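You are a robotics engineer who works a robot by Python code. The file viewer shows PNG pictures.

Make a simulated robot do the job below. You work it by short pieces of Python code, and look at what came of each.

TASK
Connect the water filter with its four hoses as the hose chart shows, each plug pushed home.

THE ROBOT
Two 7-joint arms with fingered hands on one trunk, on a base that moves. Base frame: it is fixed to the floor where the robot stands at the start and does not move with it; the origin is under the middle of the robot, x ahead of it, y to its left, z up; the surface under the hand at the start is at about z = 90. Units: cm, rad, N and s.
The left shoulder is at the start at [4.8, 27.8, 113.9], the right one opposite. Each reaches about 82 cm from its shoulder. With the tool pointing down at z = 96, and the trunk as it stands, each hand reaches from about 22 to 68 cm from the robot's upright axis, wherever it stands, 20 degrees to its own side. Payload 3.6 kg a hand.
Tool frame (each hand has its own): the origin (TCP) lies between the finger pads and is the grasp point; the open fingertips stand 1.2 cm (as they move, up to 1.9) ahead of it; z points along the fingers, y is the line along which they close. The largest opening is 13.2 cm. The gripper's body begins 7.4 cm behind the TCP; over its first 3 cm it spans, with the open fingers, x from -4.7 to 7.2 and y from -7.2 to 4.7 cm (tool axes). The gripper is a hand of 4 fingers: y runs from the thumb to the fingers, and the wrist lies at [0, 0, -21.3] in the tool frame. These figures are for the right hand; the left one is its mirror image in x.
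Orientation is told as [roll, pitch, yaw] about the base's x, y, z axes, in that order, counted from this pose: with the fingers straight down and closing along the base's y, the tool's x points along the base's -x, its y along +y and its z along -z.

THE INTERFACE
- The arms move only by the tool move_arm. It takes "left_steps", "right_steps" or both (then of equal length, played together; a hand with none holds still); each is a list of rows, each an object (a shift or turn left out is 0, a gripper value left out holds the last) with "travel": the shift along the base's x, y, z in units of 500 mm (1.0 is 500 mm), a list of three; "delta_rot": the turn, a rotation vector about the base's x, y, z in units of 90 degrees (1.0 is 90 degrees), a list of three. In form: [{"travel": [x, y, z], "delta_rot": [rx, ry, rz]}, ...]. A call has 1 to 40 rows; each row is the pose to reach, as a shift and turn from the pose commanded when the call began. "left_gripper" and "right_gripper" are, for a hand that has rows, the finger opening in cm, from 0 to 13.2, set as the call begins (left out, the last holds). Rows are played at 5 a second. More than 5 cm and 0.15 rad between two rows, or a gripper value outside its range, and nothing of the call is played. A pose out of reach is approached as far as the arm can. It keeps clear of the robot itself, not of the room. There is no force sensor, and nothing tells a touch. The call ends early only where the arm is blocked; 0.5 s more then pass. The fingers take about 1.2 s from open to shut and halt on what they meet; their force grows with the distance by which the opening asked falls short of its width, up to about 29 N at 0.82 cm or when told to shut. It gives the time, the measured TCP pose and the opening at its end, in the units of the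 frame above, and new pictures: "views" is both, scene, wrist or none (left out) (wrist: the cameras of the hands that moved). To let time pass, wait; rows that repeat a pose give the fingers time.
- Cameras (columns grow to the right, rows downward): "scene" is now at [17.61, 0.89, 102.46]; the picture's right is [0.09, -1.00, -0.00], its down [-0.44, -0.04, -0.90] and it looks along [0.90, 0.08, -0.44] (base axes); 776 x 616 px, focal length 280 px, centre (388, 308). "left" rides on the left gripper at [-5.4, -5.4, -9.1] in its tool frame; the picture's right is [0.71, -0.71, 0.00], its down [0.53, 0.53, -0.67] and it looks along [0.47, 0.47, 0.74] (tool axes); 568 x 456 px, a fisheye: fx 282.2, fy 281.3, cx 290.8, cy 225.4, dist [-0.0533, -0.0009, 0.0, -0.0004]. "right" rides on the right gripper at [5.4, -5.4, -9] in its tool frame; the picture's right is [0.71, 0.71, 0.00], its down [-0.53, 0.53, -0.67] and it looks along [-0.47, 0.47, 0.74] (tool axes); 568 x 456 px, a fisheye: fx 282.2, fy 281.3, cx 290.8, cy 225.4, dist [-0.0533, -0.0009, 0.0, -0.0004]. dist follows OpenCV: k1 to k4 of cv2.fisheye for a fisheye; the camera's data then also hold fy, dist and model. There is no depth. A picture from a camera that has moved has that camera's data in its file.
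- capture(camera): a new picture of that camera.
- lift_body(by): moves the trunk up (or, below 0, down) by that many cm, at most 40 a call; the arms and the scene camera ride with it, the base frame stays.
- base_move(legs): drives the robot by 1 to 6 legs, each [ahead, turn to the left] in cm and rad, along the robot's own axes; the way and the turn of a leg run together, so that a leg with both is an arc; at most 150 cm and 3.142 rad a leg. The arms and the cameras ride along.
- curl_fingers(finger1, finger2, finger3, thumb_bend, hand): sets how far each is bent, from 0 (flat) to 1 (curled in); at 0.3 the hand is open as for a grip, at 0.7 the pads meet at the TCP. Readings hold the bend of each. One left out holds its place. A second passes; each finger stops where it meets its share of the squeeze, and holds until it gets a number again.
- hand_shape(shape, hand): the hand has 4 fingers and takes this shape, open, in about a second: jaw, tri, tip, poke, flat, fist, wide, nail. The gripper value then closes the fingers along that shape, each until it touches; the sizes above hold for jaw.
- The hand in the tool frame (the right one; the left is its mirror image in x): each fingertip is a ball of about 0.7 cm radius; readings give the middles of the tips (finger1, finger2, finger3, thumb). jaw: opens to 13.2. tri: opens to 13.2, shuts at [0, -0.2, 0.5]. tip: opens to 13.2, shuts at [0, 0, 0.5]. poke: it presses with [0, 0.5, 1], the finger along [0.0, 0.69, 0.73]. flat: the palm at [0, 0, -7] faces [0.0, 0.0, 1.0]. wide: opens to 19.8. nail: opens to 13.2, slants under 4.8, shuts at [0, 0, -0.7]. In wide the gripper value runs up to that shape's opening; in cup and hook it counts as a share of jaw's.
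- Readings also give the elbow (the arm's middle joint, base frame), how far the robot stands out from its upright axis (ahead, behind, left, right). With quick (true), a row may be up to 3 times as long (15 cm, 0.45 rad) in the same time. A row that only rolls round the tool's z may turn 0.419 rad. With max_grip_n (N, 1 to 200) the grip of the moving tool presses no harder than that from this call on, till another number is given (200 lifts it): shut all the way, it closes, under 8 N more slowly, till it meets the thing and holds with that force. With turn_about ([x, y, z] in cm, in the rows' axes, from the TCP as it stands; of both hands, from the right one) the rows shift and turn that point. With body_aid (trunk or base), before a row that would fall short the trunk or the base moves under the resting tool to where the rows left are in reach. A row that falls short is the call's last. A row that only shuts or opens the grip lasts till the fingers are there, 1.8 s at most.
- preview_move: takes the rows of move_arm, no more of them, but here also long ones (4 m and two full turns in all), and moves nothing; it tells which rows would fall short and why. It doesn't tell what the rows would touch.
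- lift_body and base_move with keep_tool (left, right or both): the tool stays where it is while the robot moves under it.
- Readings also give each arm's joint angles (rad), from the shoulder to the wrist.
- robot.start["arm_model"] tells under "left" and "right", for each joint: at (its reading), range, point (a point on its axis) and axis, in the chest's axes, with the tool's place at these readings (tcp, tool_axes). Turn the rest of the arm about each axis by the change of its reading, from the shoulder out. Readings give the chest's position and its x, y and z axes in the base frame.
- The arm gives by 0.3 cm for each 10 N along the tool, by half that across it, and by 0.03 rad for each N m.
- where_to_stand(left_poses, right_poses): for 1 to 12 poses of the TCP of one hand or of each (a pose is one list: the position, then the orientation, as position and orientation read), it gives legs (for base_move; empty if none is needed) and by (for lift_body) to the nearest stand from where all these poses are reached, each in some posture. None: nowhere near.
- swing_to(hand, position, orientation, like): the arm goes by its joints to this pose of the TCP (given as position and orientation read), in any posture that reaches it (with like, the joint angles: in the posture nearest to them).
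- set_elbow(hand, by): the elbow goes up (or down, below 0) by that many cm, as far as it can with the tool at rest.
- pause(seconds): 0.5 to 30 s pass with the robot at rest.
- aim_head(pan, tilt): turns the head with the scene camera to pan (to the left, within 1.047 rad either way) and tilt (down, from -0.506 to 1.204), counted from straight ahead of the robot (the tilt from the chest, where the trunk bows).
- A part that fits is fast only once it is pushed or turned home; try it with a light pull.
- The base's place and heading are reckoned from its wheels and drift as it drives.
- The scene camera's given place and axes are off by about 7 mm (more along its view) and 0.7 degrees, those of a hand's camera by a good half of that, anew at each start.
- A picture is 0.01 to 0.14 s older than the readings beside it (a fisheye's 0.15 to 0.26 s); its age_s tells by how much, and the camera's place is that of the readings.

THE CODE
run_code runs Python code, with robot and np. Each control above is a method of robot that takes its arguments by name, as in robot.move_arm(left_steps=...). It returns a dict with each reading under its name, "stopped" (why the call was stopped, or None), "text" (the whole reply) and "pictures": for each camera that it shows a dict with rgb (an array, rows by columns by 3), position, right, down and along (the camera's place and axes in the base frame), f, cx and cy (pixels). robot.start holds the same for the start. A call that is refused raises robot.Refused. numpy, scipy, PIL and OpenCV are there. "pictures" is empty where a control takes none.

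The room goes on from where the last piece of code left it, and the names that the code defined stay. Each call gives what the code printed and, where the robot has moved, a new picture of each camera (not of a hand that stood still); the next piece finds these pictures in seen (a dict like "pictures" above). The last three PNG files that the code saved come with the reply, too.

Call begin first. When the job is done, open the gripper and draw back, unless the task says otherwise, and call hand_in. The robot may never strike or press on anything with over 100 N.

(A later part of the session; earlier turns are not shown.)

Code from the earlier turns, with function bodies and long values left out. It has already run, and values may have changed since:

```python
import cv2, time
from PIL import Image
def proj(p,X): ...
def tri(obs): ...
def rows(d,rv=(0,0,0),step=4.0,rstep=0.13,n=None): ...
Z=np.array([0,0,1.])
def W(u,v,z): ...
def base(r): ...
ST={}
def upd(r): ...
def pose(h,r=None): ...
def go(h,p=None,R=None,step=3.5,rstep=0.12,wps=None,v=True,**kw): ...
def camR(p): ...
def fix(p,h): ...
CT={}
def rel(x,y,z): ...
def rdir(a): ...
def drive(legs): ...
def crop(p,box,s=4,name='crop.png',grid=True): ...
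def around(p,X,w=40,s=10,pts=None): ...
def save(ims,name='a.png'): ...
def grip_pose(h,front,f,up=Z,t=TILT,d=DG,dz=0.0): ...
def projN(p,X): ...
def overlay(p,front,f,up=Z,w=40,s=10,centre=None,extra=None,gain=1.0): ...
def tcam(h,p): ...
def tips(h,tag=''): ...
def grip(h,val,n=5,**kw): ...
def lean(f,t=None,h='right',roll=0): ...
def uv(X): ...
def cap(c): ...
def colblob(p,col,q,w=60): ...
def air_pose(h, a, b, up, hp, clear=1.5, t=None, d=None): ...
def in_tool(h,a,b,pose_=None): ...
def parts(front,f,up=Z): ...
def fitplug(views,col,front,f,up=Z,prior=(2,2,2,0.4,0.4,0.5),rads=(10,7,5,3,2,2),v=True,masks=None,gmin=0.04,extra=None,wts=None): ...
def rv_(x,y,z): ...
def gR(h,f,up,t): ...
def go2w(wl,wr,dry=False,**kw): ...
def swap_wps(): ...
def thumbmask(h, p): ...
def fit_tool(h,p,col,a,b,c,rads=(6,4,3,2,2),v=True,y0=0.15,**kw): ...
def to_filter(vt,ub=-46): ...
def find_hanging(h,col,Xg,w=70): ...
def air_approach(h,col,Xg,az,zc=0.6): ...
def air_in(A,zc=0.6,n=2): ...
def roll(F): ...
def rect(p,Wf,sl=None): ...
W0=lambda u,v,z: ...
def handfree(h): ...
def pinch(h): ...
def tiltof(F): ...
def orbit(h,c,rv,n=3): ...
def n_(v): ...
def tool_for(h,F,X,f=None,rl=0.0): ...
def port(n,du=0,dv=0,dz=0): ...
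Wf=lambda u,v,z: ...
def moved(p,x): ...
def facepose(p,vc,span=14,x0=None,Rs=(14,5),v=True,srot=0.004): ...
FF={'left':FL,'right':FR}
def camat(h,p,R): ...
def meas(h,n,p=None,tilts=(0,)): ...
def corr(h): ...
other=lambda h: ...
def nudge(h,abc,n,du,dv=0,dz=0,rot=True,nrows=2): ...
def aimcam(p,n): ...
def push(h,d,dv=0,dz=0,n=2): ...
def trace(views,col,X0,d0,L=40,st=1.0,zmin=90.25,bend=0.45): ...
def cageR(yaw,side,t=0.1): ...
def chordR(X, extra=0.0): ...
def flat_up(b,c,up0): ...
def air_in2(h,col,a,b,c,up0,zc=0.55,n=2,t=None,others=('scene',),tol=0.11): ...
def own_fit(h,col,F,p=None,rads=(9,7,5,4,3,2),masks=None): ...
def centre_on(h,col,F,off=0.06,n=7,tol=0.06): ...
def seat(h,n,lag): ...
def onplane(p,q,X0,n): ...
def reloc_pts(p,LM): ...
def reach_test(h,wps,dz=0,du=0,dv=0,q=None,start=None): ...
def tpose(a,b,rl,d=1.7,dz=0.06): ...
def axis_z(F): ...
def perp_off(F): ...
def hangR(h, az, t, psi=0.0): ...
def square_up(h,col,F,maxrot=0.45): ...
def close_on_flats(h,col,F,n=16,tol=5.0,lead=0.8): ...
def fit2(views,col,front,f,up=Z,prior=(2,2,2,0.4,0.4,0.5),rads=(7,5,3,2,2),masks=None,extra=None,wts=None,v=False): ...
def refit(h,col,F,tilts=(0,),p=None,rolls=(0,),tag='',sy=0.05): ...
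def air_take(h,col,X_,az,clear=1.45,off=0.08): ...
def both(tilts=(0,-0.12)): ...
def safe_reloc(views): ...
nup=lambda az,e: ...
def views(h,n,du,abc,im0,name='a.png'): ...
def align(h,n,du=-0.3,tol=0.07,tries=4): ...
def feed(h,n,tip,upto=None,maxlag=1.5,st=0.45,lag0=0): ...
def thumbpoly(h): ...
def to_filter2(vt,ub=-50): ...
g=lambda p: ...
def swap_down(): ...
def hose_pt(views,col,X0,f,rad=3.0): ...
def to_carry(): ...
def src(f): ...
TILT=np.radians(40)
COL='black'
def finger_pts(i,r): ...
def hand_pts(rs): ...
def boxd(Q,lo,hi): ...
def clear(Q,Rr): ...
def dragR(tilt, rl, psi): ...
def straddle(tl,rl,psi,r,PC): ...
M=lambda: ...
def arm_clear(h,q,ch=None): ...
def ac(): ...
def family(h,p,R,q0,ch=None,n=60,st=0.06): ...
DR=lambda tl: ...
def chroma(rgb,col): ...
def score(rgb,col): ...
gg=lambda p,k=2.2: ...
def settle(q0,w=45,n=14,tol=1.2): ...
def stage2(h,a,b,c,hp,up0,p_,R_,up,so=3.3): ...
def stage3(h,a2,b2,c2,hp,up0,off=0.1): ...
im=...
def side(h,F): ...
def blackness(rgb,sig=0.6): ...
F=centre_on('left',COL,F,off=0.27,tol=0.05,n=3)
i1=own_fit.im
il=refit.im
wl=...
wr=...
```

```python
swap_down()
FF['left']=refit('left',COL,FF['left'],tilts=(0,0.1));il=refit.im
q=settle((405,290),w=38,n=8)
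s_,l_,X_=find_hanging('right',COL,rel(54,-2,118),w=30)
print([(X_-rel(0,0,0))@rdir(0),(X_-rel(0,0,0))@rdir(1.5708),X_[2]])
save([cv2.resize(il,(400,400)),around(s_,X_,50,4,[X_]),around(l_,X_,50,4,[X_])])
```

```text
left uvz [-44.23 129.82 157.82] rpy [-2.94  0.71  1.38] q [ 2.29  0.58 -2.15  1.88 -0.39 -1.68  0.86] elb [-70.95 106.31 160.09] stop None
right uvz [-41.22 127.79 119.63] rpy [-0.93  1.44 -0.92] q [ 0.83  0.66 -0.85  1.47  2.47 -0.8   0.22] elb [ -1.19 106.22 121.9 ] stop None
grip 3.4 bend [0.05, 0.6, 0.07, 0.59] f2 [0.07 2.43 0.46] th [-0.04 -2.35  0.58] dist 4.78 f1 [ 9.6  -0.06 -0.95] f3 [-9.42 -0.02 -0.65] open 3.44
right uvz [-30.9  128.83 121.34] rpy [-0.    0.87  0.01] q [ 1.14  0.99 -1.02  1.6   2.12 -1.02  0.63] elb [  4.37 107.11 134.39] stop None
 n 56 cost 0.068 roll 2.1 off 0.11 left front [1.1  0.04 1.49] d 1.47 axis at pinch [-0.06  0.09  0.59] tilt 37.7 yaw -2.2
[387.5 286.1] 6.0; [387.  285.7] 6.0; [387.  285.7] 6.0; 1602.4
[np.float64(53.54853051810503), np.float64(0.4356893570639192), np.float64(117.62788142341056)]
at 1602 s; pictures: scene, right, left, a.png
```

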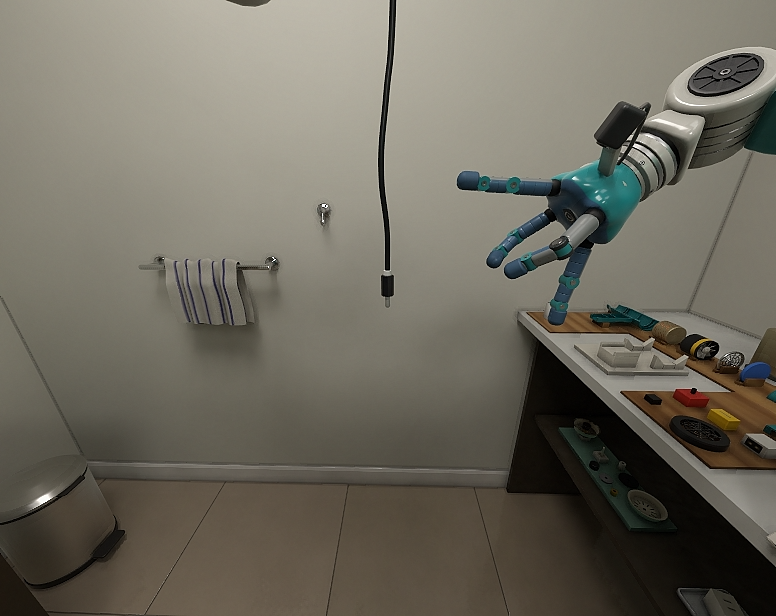

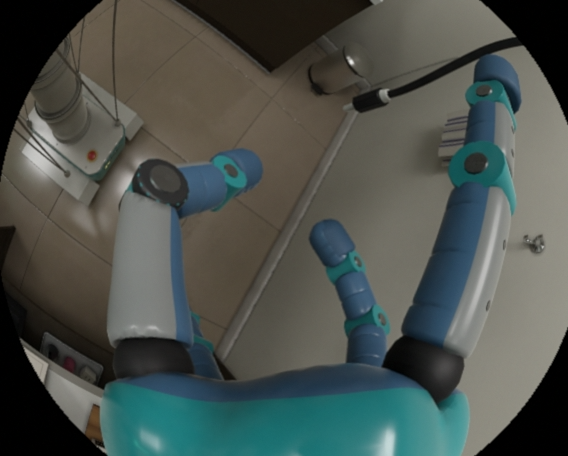

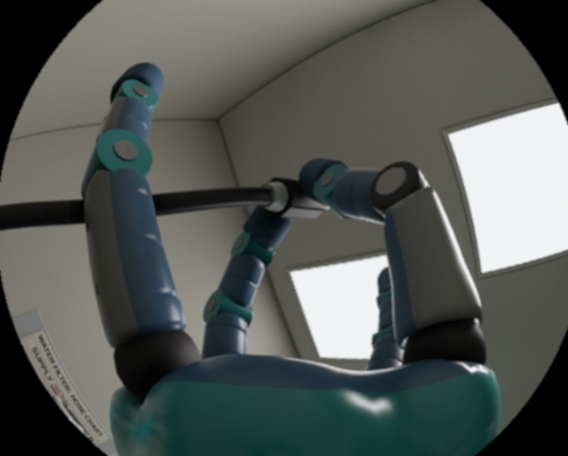

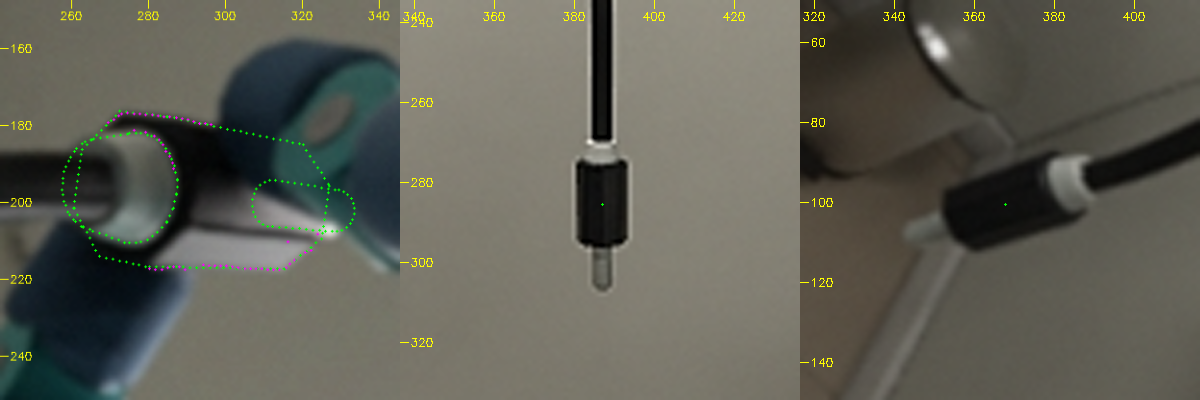

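```python
COOL=0.0;up0=rdir(-1.57)
a,b,c=fit2([s_,l_],COL,X_-1.3*Z,-Z,up0,rads=(6,5,4,3,2,2))
hp=hose_pt([s_,l_],COL,a-10.5*b,b)
p_,R_,up=air_pose('right',a,b,flat_up(b,c,up0),hp,clear=1.45)
print(b,uv(a),uv(hp),fit2.cost)
ims=[overlay(H,a,b,c,centre=a-1.3*b,s=4,w=52,gain=1.5) for H in(s_,l_)]+[around(H,hp,52,4,[hp]) for H in(s_,l_)];save(ims,'b.png')
assert fit2.cost<0.15 and abs(b[2])>0.97
a2,b2,c2,hp=stage2('right',a,b,c,hp,up0,p_,R_,up,so=4.0)
```

```text
hose offset -0.82 at 8.8, yaw 0.257
[ 0.   -0.03 -1.  ] [-43.8  132.24 116.54] [-43.93 131.63 126.98] 0.026304643293940274
cost 0.064 n 133 [-0.03  0.01  0.1 ] [-0.01 -0.02 -1.  ]
at 1605 s; pictures: scene, right, b.png, a.png
```

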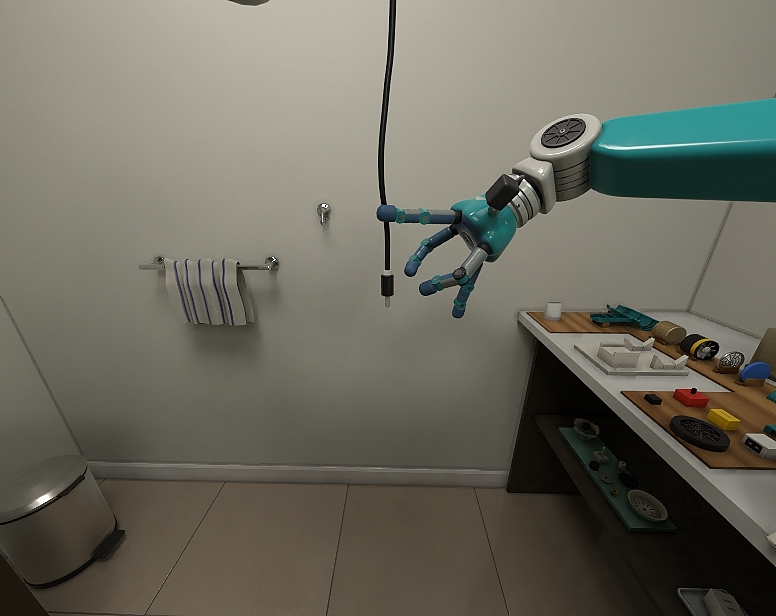

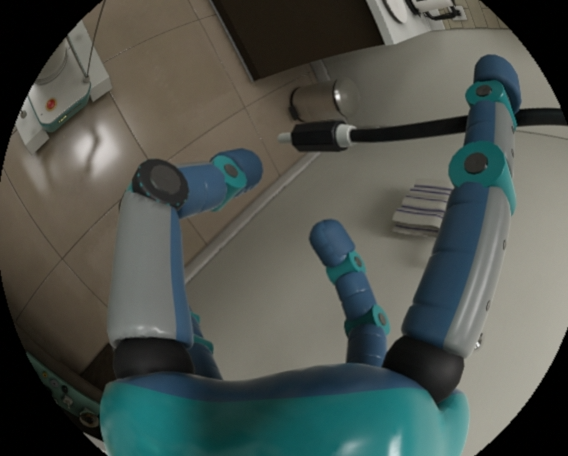

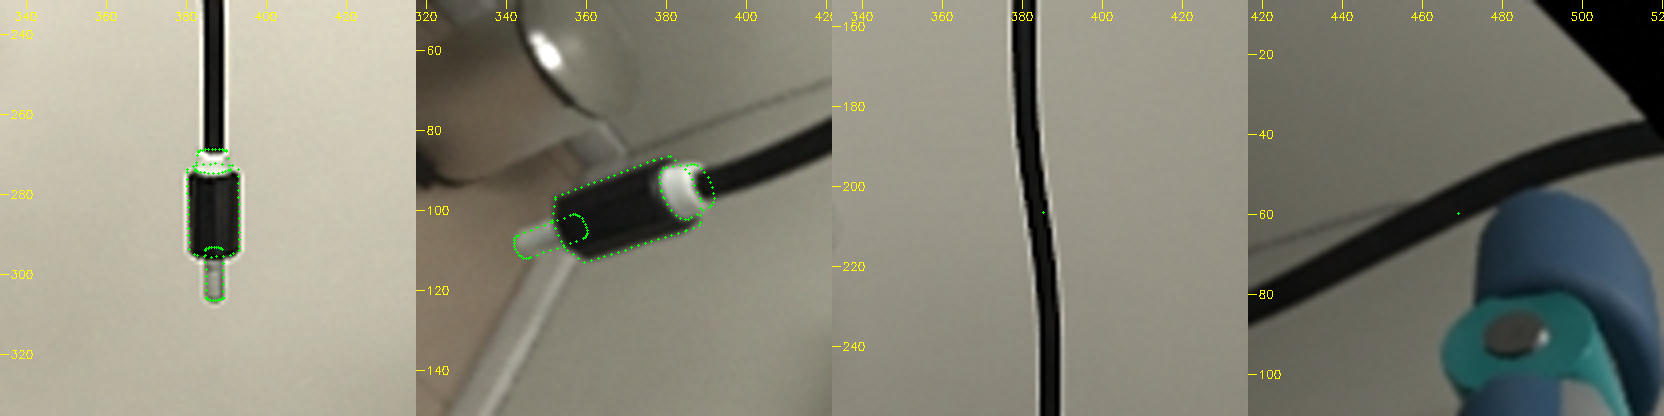

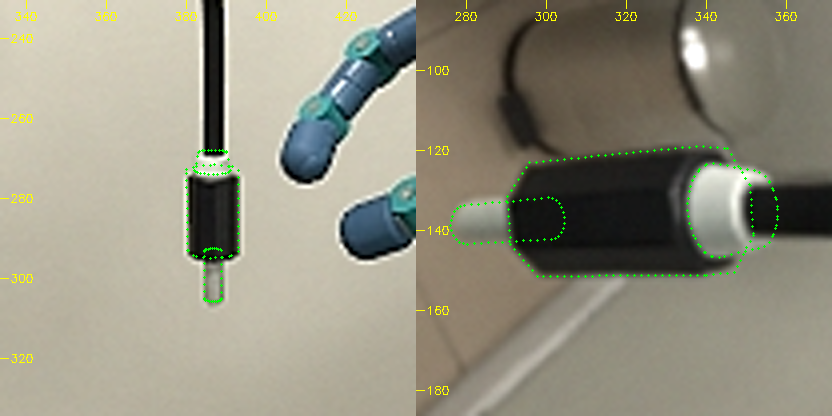

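```python
own_fit_old=own_fit
def own_fit(h,col,F,p=None,rads=(9,7,5,4,3,2),masks=None):
    p=cap(h) if p is None else p
    F=fit2([tcam(h,p)],col,*F,rads=rads,prior=(0.5,0.5,0.5,0.05,0.05,0.3),masks=masks);fitplug.ob=fit2.ob
    own_fit.im=overlay(tcam(h,p),*F,centre=np.array([0,0.1,0.5]),s=4,w=52,gain=1.3);return F
DG=1.7
F=stage3('right',a2,b2,c2,hp,up0,off=0.12);DG=1.6
i1=own_fit.im;F_=own_fit_old('right',COL,F)
for f_ in(F,F_): print('off %.2f'%perp_off(f_),end=' ');in_tool('right',f_[0],f_[1],(np.zeros(3),np.eye(3)))
save([i1,side('right',F)])
FF['left']=refit('left',COL,FF['left'])
```

```text
hose offset -0.74 at 8.7, yaw 0.251
roll 5.6 turn -0.098
up 0.13 along 0.23 y 0.19 roll 0.7 n 112
up 0.09 along 0.09 y 0.13 roll 0.8 n 112
up -0.05 along 0.01 y 0.07 roll 0.4 n 115
off 0.07 right front [-1.25 -0.32  1.6 ] d 1.68 axis at pinch [0.01 0.16 0.59] tilt 38.9 yaw -16.6
off 0.11 right front [-1.32 -0.28  1.7 ] d 1.78 axis at pinch [0.02 0.23 0.63] tilt 38.7 yaw -16.4
 n 54 cost 0.267 roll -1.0 off 0.59 left front [0.43 0.04 2.36] d 1.81 axis at pinch [-0.5   0.18  0.81] tilt 59.1 yaw -4.4
at 1610 s; pictures: scene, right, a.png
```

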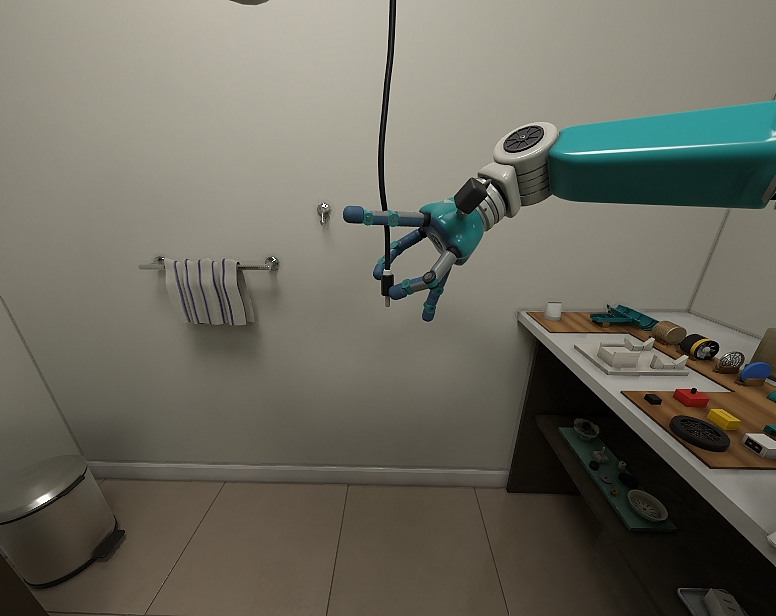

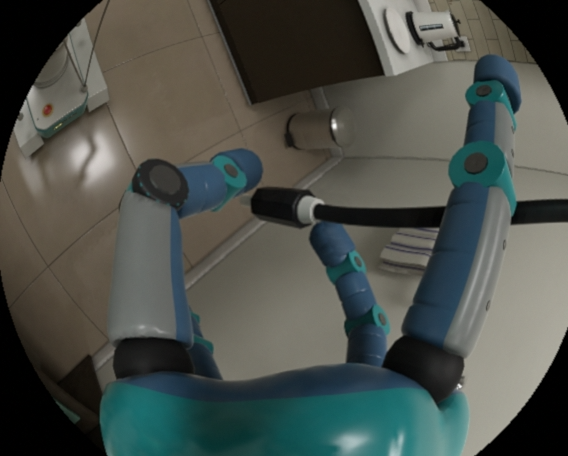

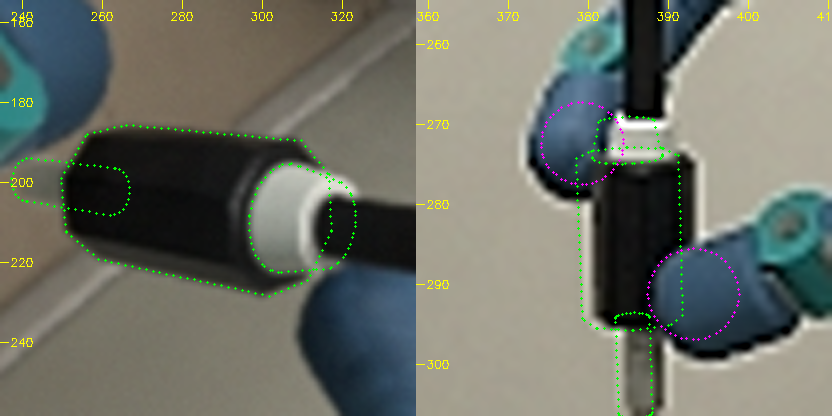

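```python
COOL=0.9
bl=n_([np.cos(0.66),-0.04,np.sin(0.66)]);FL0=(np.array([1.1,0.04,1.49]),bl,n_([np.sin(0.66),0,-np.cos(0.66)]))
FF['left']=refit('left',COL,FL0);il=refit.im
upT=n_([-F[1][2]*np.sign(F[1][0]),0,abs(F[1][0])]);t,R=pose('right')
upd(robot.move_arm(right_steps=rows(-0.06*(R@upT),n=1)))
grip('right',0.5,7,max_grip_n=5);grip('right',0.5,2,max_grip_n=16)
COOL=0.5
b0=n_([-np.cos(0.68),-0.1,np.sin(0.68)]);F1=(np.array([0,0.1,0.55])+1.6*b0,b0,F[2])
FF['right']=refit('right',COL,F1);ir=refit.im
save([il,ir,side('right',FF['right'])])
```

```text
n 57 cost 0.113 roll -2.7 off 0.13 left front [1.03 0.07 1.53] d 1.45 axis at pinch [-0.08  0.1   0.6 ] tilt 39.9 yaw -1.1
grip 0.5 bend [0.19, 0.67, 0.18, 0.66] f2 [-0.01  1.34  0.36] th [ 0.03 -1.24  0.52] dist 2.59 f1 [ 8.4  -0.07  0.04] f3 [-8.31 -0.04  0.06] open 1.49
grip 0.5 bend [0.25, 0.68, 0.18, 0.66] f2 [0.   1.23 0.38] th [ 0.01 -1.22  0.42] dist 2.45 f1 [7.8  0.   0.24] f3 [-8.31 -0.04  0.06] open 1.41
 n 74 cost 0.075 roll -3.6 off 0.12 right front [-1.08 -0.07  1.51] d 1.47 axis at pinch [0.06 0.14 0.6 ] tilt 38.6 yaw -8.2
at 1614 s; pictures: scene, right, a.png
```

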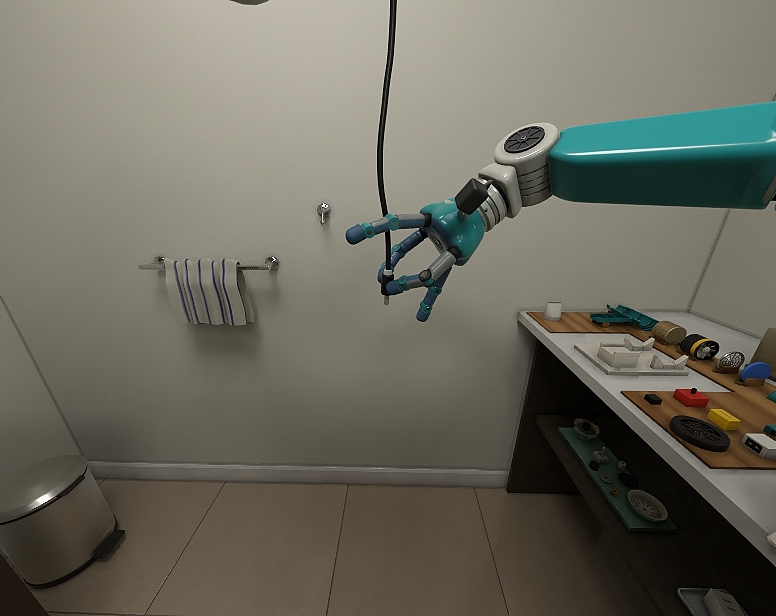

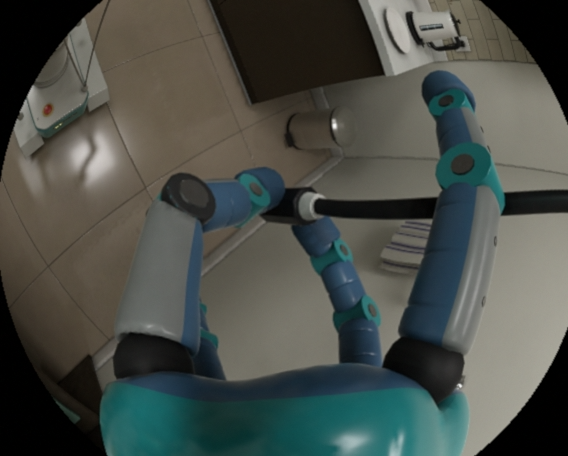

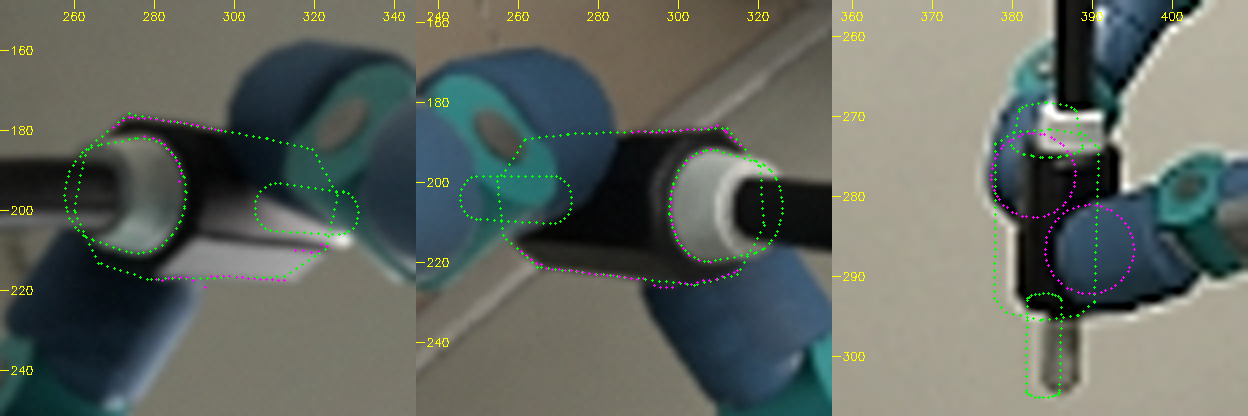

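```python
to_carry()
drive([[0,-base(ST)[2]-0.02]])
COOL=0.7
P_=both(tilts=(0,))
s_=cap('scene');im=s_['rgb'].copy()
for X in[(23.5,71.9,116.5),(15.3,119.7,116.6),(15.8,77.7,116.6),(34,85.6,110),(34,76.34,110)]:
    q=proj(s_,W(*X));print(X,q);cv2.circle(im,tuple(q.round().astype(int)),1,(0,255,0),-1)
Image.fromarray(crop(im,(170,230,470,350),5,None)).save('b.png')
x=facepose(s_,98,span=26,Rs=(30,12,5),srot=0.02);print(base(ST))
```

```text
left uvz [-54.48 129.48 146.04] rpy [3.12 1.52 1.9 ] q [ 2.36  0.58 -1.94  2.04  0.82 -1.79  0.69] elb [-70.21 104.19 161.74] stop None
right uvz [-32.4  130.86 129.84] rpy [-0.   -0.84  1.21] q [ 1.97  0.68 -1.66  1.88  1.17 -1.53  0.44] elb [-10.99 110.61 153.07] stop None
base None [-42.94  86.14  -0.03]
 n 75 cost 0.053 roll -3.0 off 0.24 left front [1.21 0.06 1.4 ] d 1.48 axis at pinch [-0.11  0.12  0.72] tilt 27.5 yaw -2.4
err too many indices for array: array is 1-dimensional, but 2 were indexed
Traceback (most recent call last):
  File "code259", line 4, in <module>
    P_=both(tilts=(0,))
  File "code165", line 10, in both
    P_[h]=cap(h);FF[h]=refit(h,COL,FF[h],p=P_[h],tilts=tilts);ims.append(refit.im)
                       ~~~~~^^^^^^^^^^^^^^^^^^^^^^^^^^^^^^^^^
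TypeError: 'NoneType' object is not subscriptable
at 1629 s; pictures: scene, right, left
```

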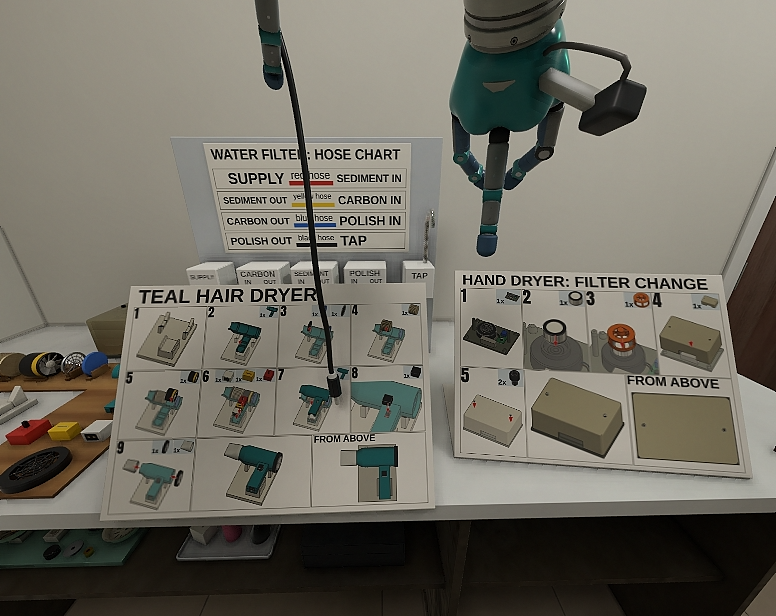

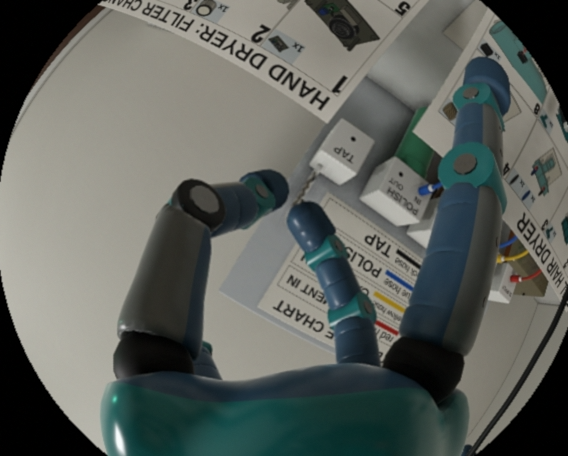

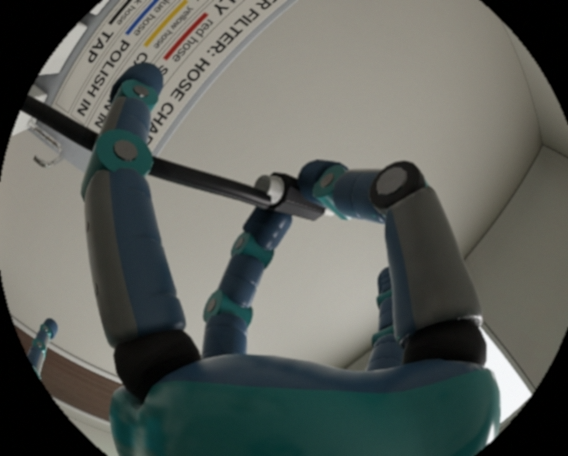

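```python
T_=TILT
wl=[(rel(48,7,151),gR('left',rv_(0.4,0.05,0.9),Z,0.7)),(rel(47.5,3,156),hangR('left',-0.4,0.55,0.15)),(rel(48,1,158),hangR('left',-0.5,0.85,0.15))]
wr=[(rel(49,-13,127),gR('right',rv_(0.65,-0.6,-0.3),rv_(0.1,-0.4,0.9),T_)),(rel(48,-13,124),gR('right',rv_(0.35,-0.45,-0.8),rv_(0.1,-0.85,0.5),T_)),grip_pose('right',rel(48,-13,119.5),-Z,rdir(-1.57),t=TILT,d=DG)]
go2w(wl,wr,step=3.5,rstep=0.13)
tips('left');tips('right')
COOL=0.9
FF['left']=refit('left',COL,FF['left'],tilts=(0,0.12));save([refit.im,crop(gg(refit.p,1.6),(240,150,344,254),4,None)])
```

```text
left uvz [  5.47  85.9  157.78] rpy [-2.94  0.71 -0.23] q [ 2.34  0.6  -2.15  2.   -0.37 -1.74  0.84] elb [-15.91 113.24 161.12] stop None
right uvz [  5.07  71.55 121.23] rpy [-0.    0.87 -1.6 ] q [ 1.18  1.06 -1.11  1.68  2.18 -0.95  0.61] elb [-17.35  36.   136.08] stop None
 bend [0.27, 0.67, 0.27, 0.67] f2 [0.05 1.3  0.48] th [-0.02 -1.12  0.52] dist 2.42 f1 [-7.5  -0.01  0.39] f3 [ 7.53 -0.04  0.4 ] open 1.0
 bend [0.08, 0.69, 0.06, 0.69] f2 [0.05 0.88 0.49] th [-0.01 -0.93  0.57] dist 1.81 f1 [ 9.34  0.03 -0.62] f3 [-9.52 -0.01 -0.8 ] open 0.48
 n 55 cost 0.040 roll 0.7 off 0.45 left front [1.07 0.07 1.68] d 1.53 axis at pinch [-0.23  0.11  0.89] tilt 31.5 yaw -1.5
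at 1636 s; pictures: scene, right, left, a.png
```

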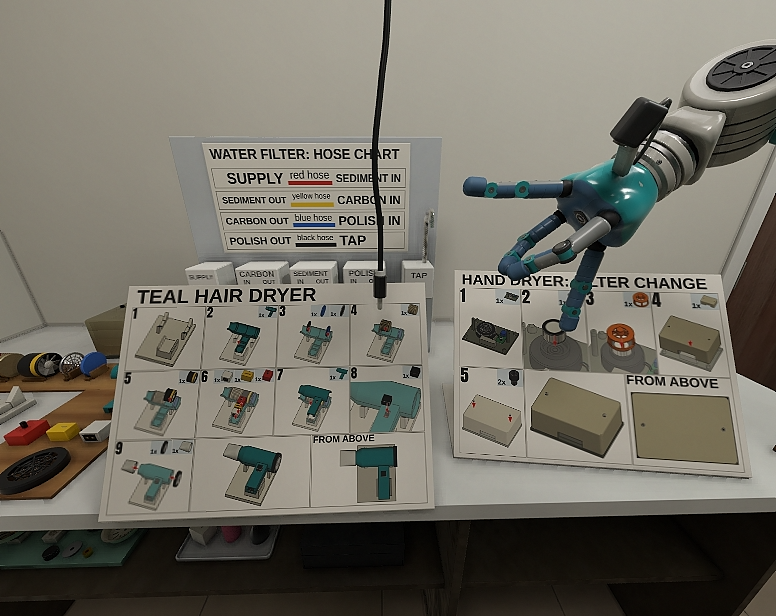

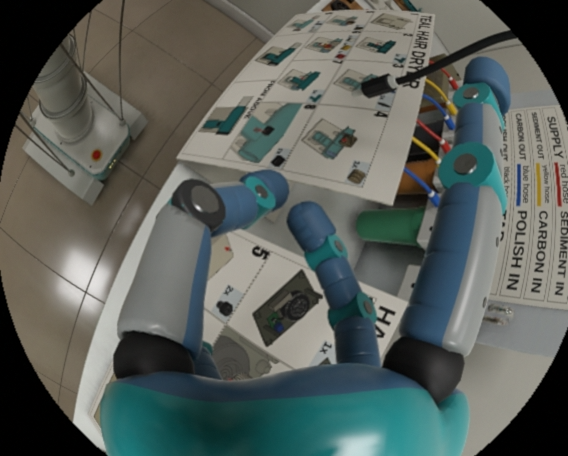

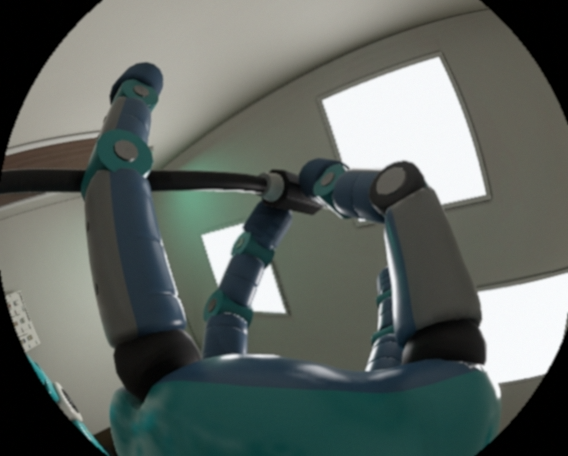

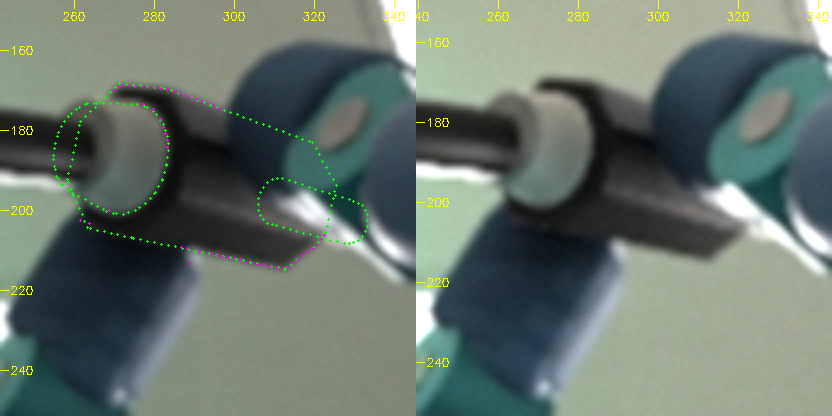

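```python
upd(robot.move_arm(left_steps=rows([0,0,0],n=1),right_steps=rows(2.0*rdir(1.57)-1.5*Z,n=1),left_gripper=0.5,right_gripper=3.6,max_grip_n=7))
COOL=0.0;up0=rdir(-1.57);h='right'
Xs,_=tri([(fix(seen['scene'],'scene'),379.5,287),(fix(seen['right'],'right'),375.5,86.5)])
def air_pose2(h,a,b,up,hp,clear=1.4):
    up=n_(up-b*(up@b));c=a-DG*b;p,R=grip_pose(h,a,b,up,t=TILT,d=DG);y=R[:,1];L=-(hp-c)@b;off=(hp-c)@y
    ang=np.clip((clear-off)/L,-0.03,0.26) if off>-0.15 else np.clip((-clear-off)/L,-0.26,0.03)
    f2=np.cos(ang)*b+np.sin(ang)*y;p,R=grip_pose(h,c+DG*f2,f2,up,t=TILT,d=DG);print('hose offset %.2f yaw %.3f'%(off,ang));return p,R,up
def locate(Xg,rads=(6,4,3,2)):
    s_,l_=cap('scene'),cap(h);q1,_=colblob(s_,COL,proj(s_,Xg),16);q2,_=colblob(l_,COL,proj(l_,Xg),28)
    X,e=tri([(s_,*q1),(l_,*q2)]);a,b,c=fit2([s_,l_],COL,X-1.3*Z,-Z,up0,rads=rads,wts=[0.6,1]);print('X',uv(X),e,'cost %.3f'%fit2.cost,len(fit2.ob),ST['clock']);return s_,l_,a,b,c
s_,l_,a,b,c=locate(Xs);hp=hose_pt([s_,l_],COL,a-10.5*b,b);A0=(s_,l_,a,b,c)
assert np.linalg.norm(a+1.3*Z-Xs)<3 and abs(b[2])>0.95
p_,R_,up=air_pose2(h,a,b,up0,hp)
go(h,wps=[(p_+6.5*up,R_),(p_+4*up,R_)],step=4,v=False);upd(robot.pause(seconds=0.5))
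s_,l_,a2,b2,c2=locate(a+1.3*Z);A1=(s_,l_,a2,b2,c2)
ok=np.linalg.norm(a2-a)<1.2 and abs(b2[2])>0.95
if ok:
    p_,R_,up=air_pose2(h,a2,b2,flat_up(b2,c2,up0),hp+(a2-a))
    go(h,wps=[(p_+1.2*up,R_),(p_+0.05*up,R_)],step=1.6,v=False);upd(robot.pause(seconds=0.5))
    t,R=pose(h);F=centre_on(h,COL,(R.T@(a2-t),R.T@b2,R.T@c2),off=0.05,n=2,tol=0.1);i1=own_fit.im
    if abs(perp_off(F)-0.05)<0.25: grip('right',0.5,6,max_grip_n=5)
pl=cap('left');print(ST['clock'])
save([overlay(A[k],*A[2:],centre=A[2]-1.3*A[3],s=3,w=52,gain=1.3) for A in(A0,A1) for k in(0,1)],'b.png')
save(([i1] if ok else [])+[crop(gg(cap('right'),1.6),(240,150,344,254),4,None),crop(gg(pl,1.6),(240,150,344,254),4,None)])
```

```text
X [  8.51  85.12 117.81] [0.13, 0.13] cost 0.039 101 1637.7
hose offset -1.43 yaw 0.004
X [  8.17  86.34 117.75] [0.18, 0.18] cost 0.029 125 1639.5
1639.5
at 1640 s; pictures: scene, right, b.png, a.png
```

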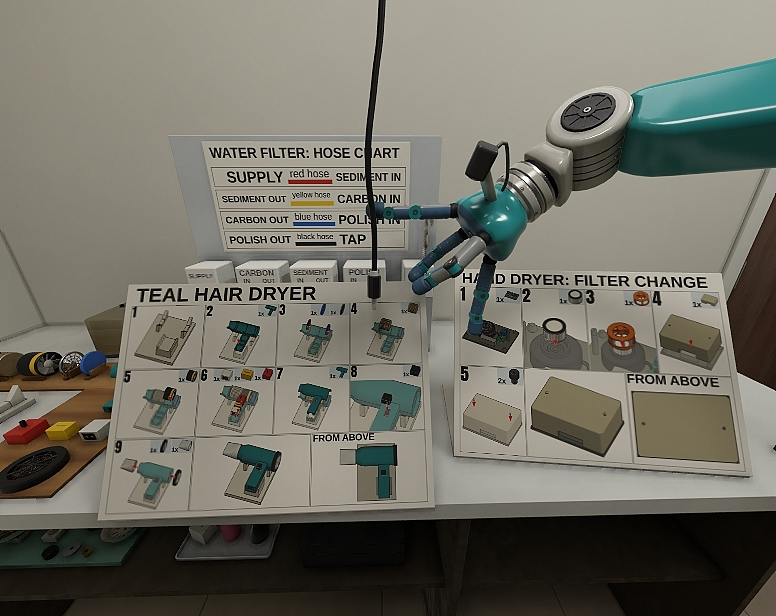

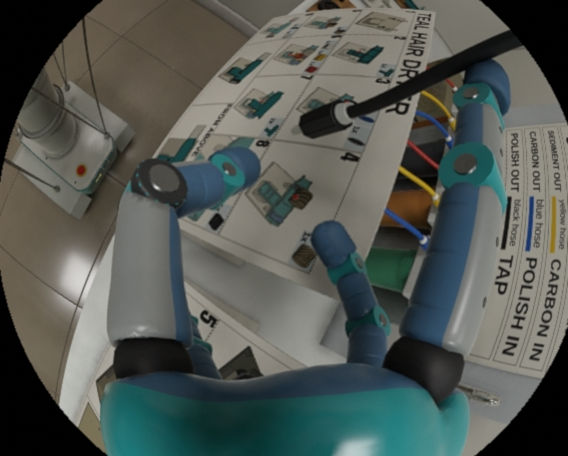

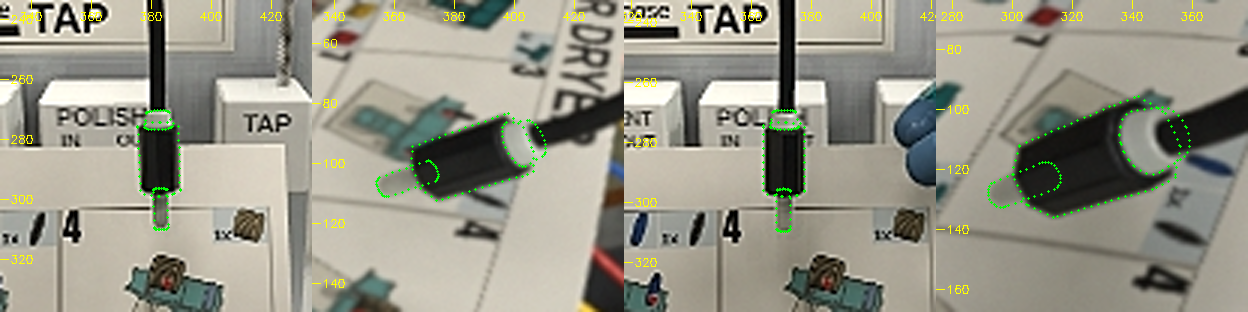

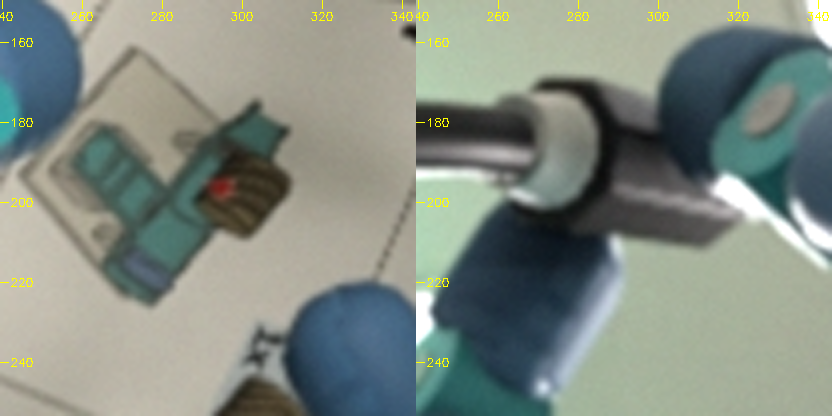

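```python
am=(a+a2)/2;bm=n_(b+b2);hpm=hp+(am-a)
p_,R_,up=air_pose2(h,am,bm,flat_up(bm,c2,up0),hpm,clear=1.25)
go(h,wps=[(p_+2.0*up,R_),(p_+0.05*up,R_)],step=1.4,v=False)
t,R=pose(h);F=(R.T@(am-t),R.T@bm,R.T@c2);offs=[]
for i in range(8):
    upd(robot.pause(seconds=0.5));p=cap(h);q,_=colblob(p,COL,(287,203),32);offs.append(q);print(q.round(1),end=' ')
    if i>=1 and np.linalg.norm(offs[-1]-offs[-2])<1.5 and (i>=2 and np.linalg.norm(offs[-1]-offs[-3])<2.5): break
F=centre_on(h,COL,F,off=0.05,n=3,tol=0.08);i1=own_fit.im
if abs(perp_off(F)-0.05)<0.2 and fit2.cost<0.15: grip('right',0.5,6,max_grip_n=5)
pl=cap('left');print(ST['clock'],fit2.cost)
save([i1,crop(gg(cap('right'),1.6),(240,150,344,254),4,None),crop(gg(pl,1.6),(240,150,344,254),4,None),side('right',F)])
```

```text
hose offset -1.29 yaw 0.004
[270.9 190.3] [270.8 190.4] [270.7 190.7] up -0.02 along -1.45 y -0.82 roll 15.6 n 74
up -1.33 along -1.15 y -1.34 roll -13.9 n 51
up -2.76 along -3.64 y -2.00 roll 20.0 n 50
up -1.50 along -4.57 y -1.98 roll -8.9 n 62
1647.1 0.3407595543039399
at 1647 s; pictures: scene, right, a.png
```

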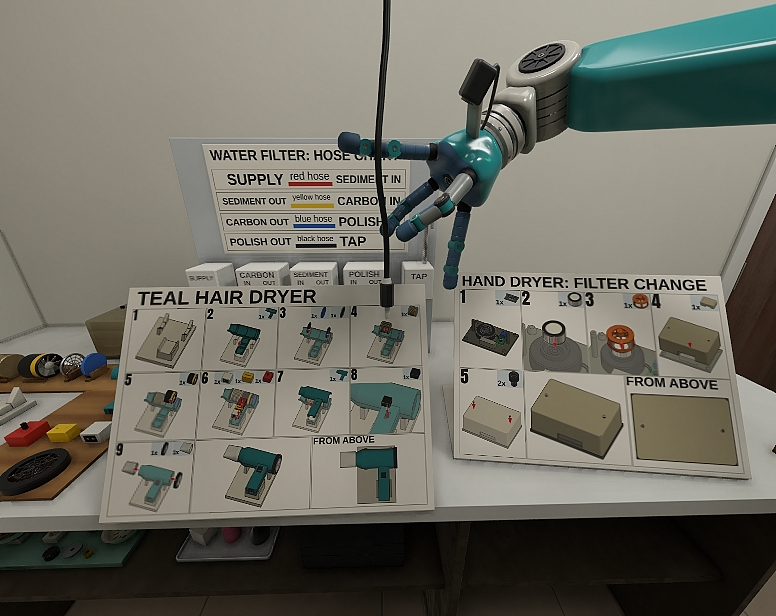

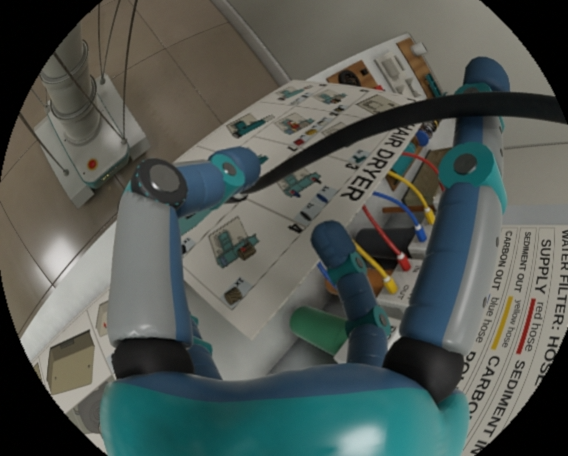

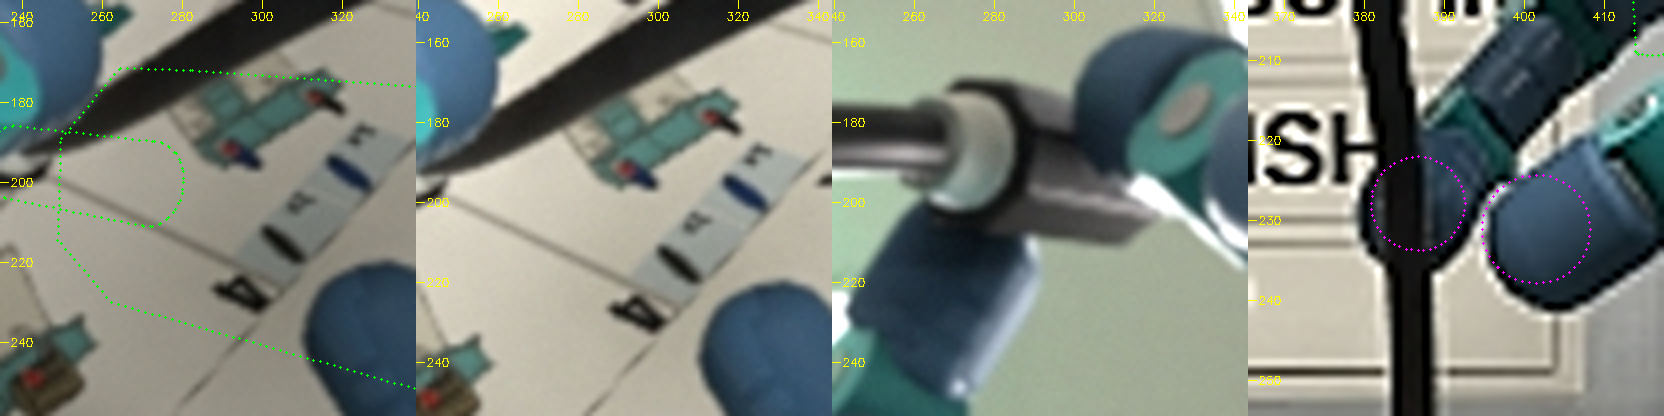

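```python
y=R_[:,1];cpt=am-DG*bm;ang=-0.11;f2=np.cos(ang)*bm+np.sin(ang)*y
p2,R2=grip_pose(h,cpt+DG*f2,f2,up,t=TILT,d=DG);p2=p2-0.15*y
go(h,wps=[(p2+3*Z+0.6*up,R2),(p2+0.1*up,R2)],step=2.0,v=False);upd(robot.pause(seconds=0.8))
t,R=pose(h);F=(R.T@(am-t),R.T@bm,R.T@c2)
def own2(F):
    p=cap(h);q,_=colblob(p,COL,(287,203),32);q0=projN(CT[h],F[0]-1.3*F[1])[0];d=(q-q0)/23.0
    sh=camR(CT[h])[:,:2]@d;F=own_fit(h,COL,(F[0]+sh,F[1],F[2]),p=p,rads=(6,4,3,2,2))
    print('blob',q.round(1),'off %.2f cost %.3f n %d roll %.1f'%(perp_off(F),fit2.cost,len(fit2.ob),roll(F)),end=' ');in_tool(h,F[0],F[1],(np.zeros(3),np.eye(3)));return F
F=own2(F)
save([own_fit.im,crop(gg(cap('left'),1.6),(240,150,344,254),4,None),side('right',F)]);print(ST['clock'])
```

```text
blob [269.1 207.7] off -0.01 cost 0.028 n 111 roll 2.5 right front [-1.28  0.04  1.54] d 1.64 axis at pinch [-0.01 -0.11  0.5 ] tilt 39.5 yaw 5.4
1649.3
at 1649 s; pictures: scene, right, a.png
```

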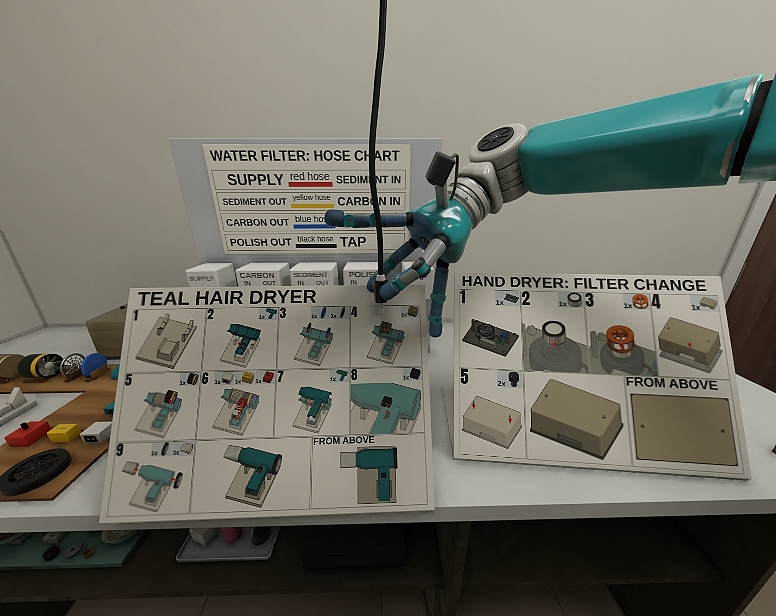

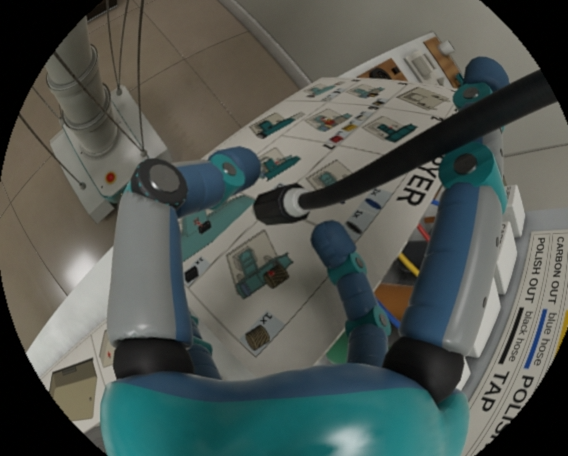

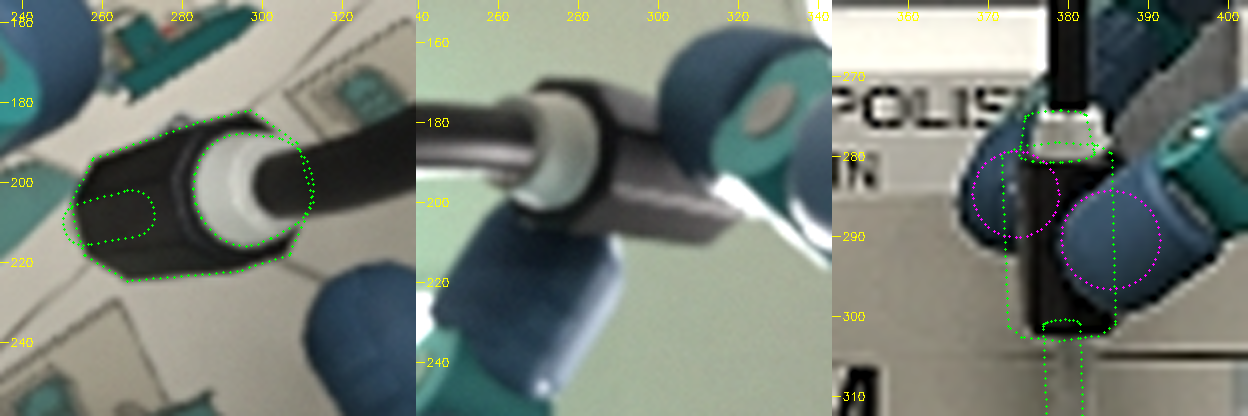

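```python
upT=n_([-F[1][2]*np.sign(F[1][0]),0,abs(F[1][0])]);t,R=pose('right')
upd(robot.move_arm(right_steps=rows(-0.08*(R@upT)-0.1*R[:,1],n=1)));upd(robot.pause(seconds=0.5))
F=own2(F);i1=own_fit.im
if abs(perp_off(F)-0.08)<0.13:
    grip('right',0.5,7,max_grip_n=6)
    COOL=0.5
    FF['right']=refit('right',COL,F);save([i1,refit.im,side('right',FF['right']),crop(gg(cap('left'),1.6),(240,150,344,254),4,None)])
```

```text
blob [276.  208.5] off 0.11 cost 0.044 n 111 roll 2.2 right front [-1.13  0.29  1.56] d 1.56 axis at pinch [0.08 0.14 0.57] tilt 39.3 yaw 5.4
grip 0.5 bend [0.24, 0.66, 0.2, 0.66] f2 [0.08 1.32 0.53] th [ 0.   -1.19  0.52] dist 2.51 f1 [ 7.81 -0.02  0.28] f3 [-8.06  0.07  0.22] open 1.28
 n 80 cost 0.051 roll 2.3 off 0.17 right front [-1.06  0.25  1.59] d 1.53 axis at pinch [0.12 0.17 0.63] tilt 39.3 yaw 3.2
at 1652 s; pictures: scene, right, a.png
```

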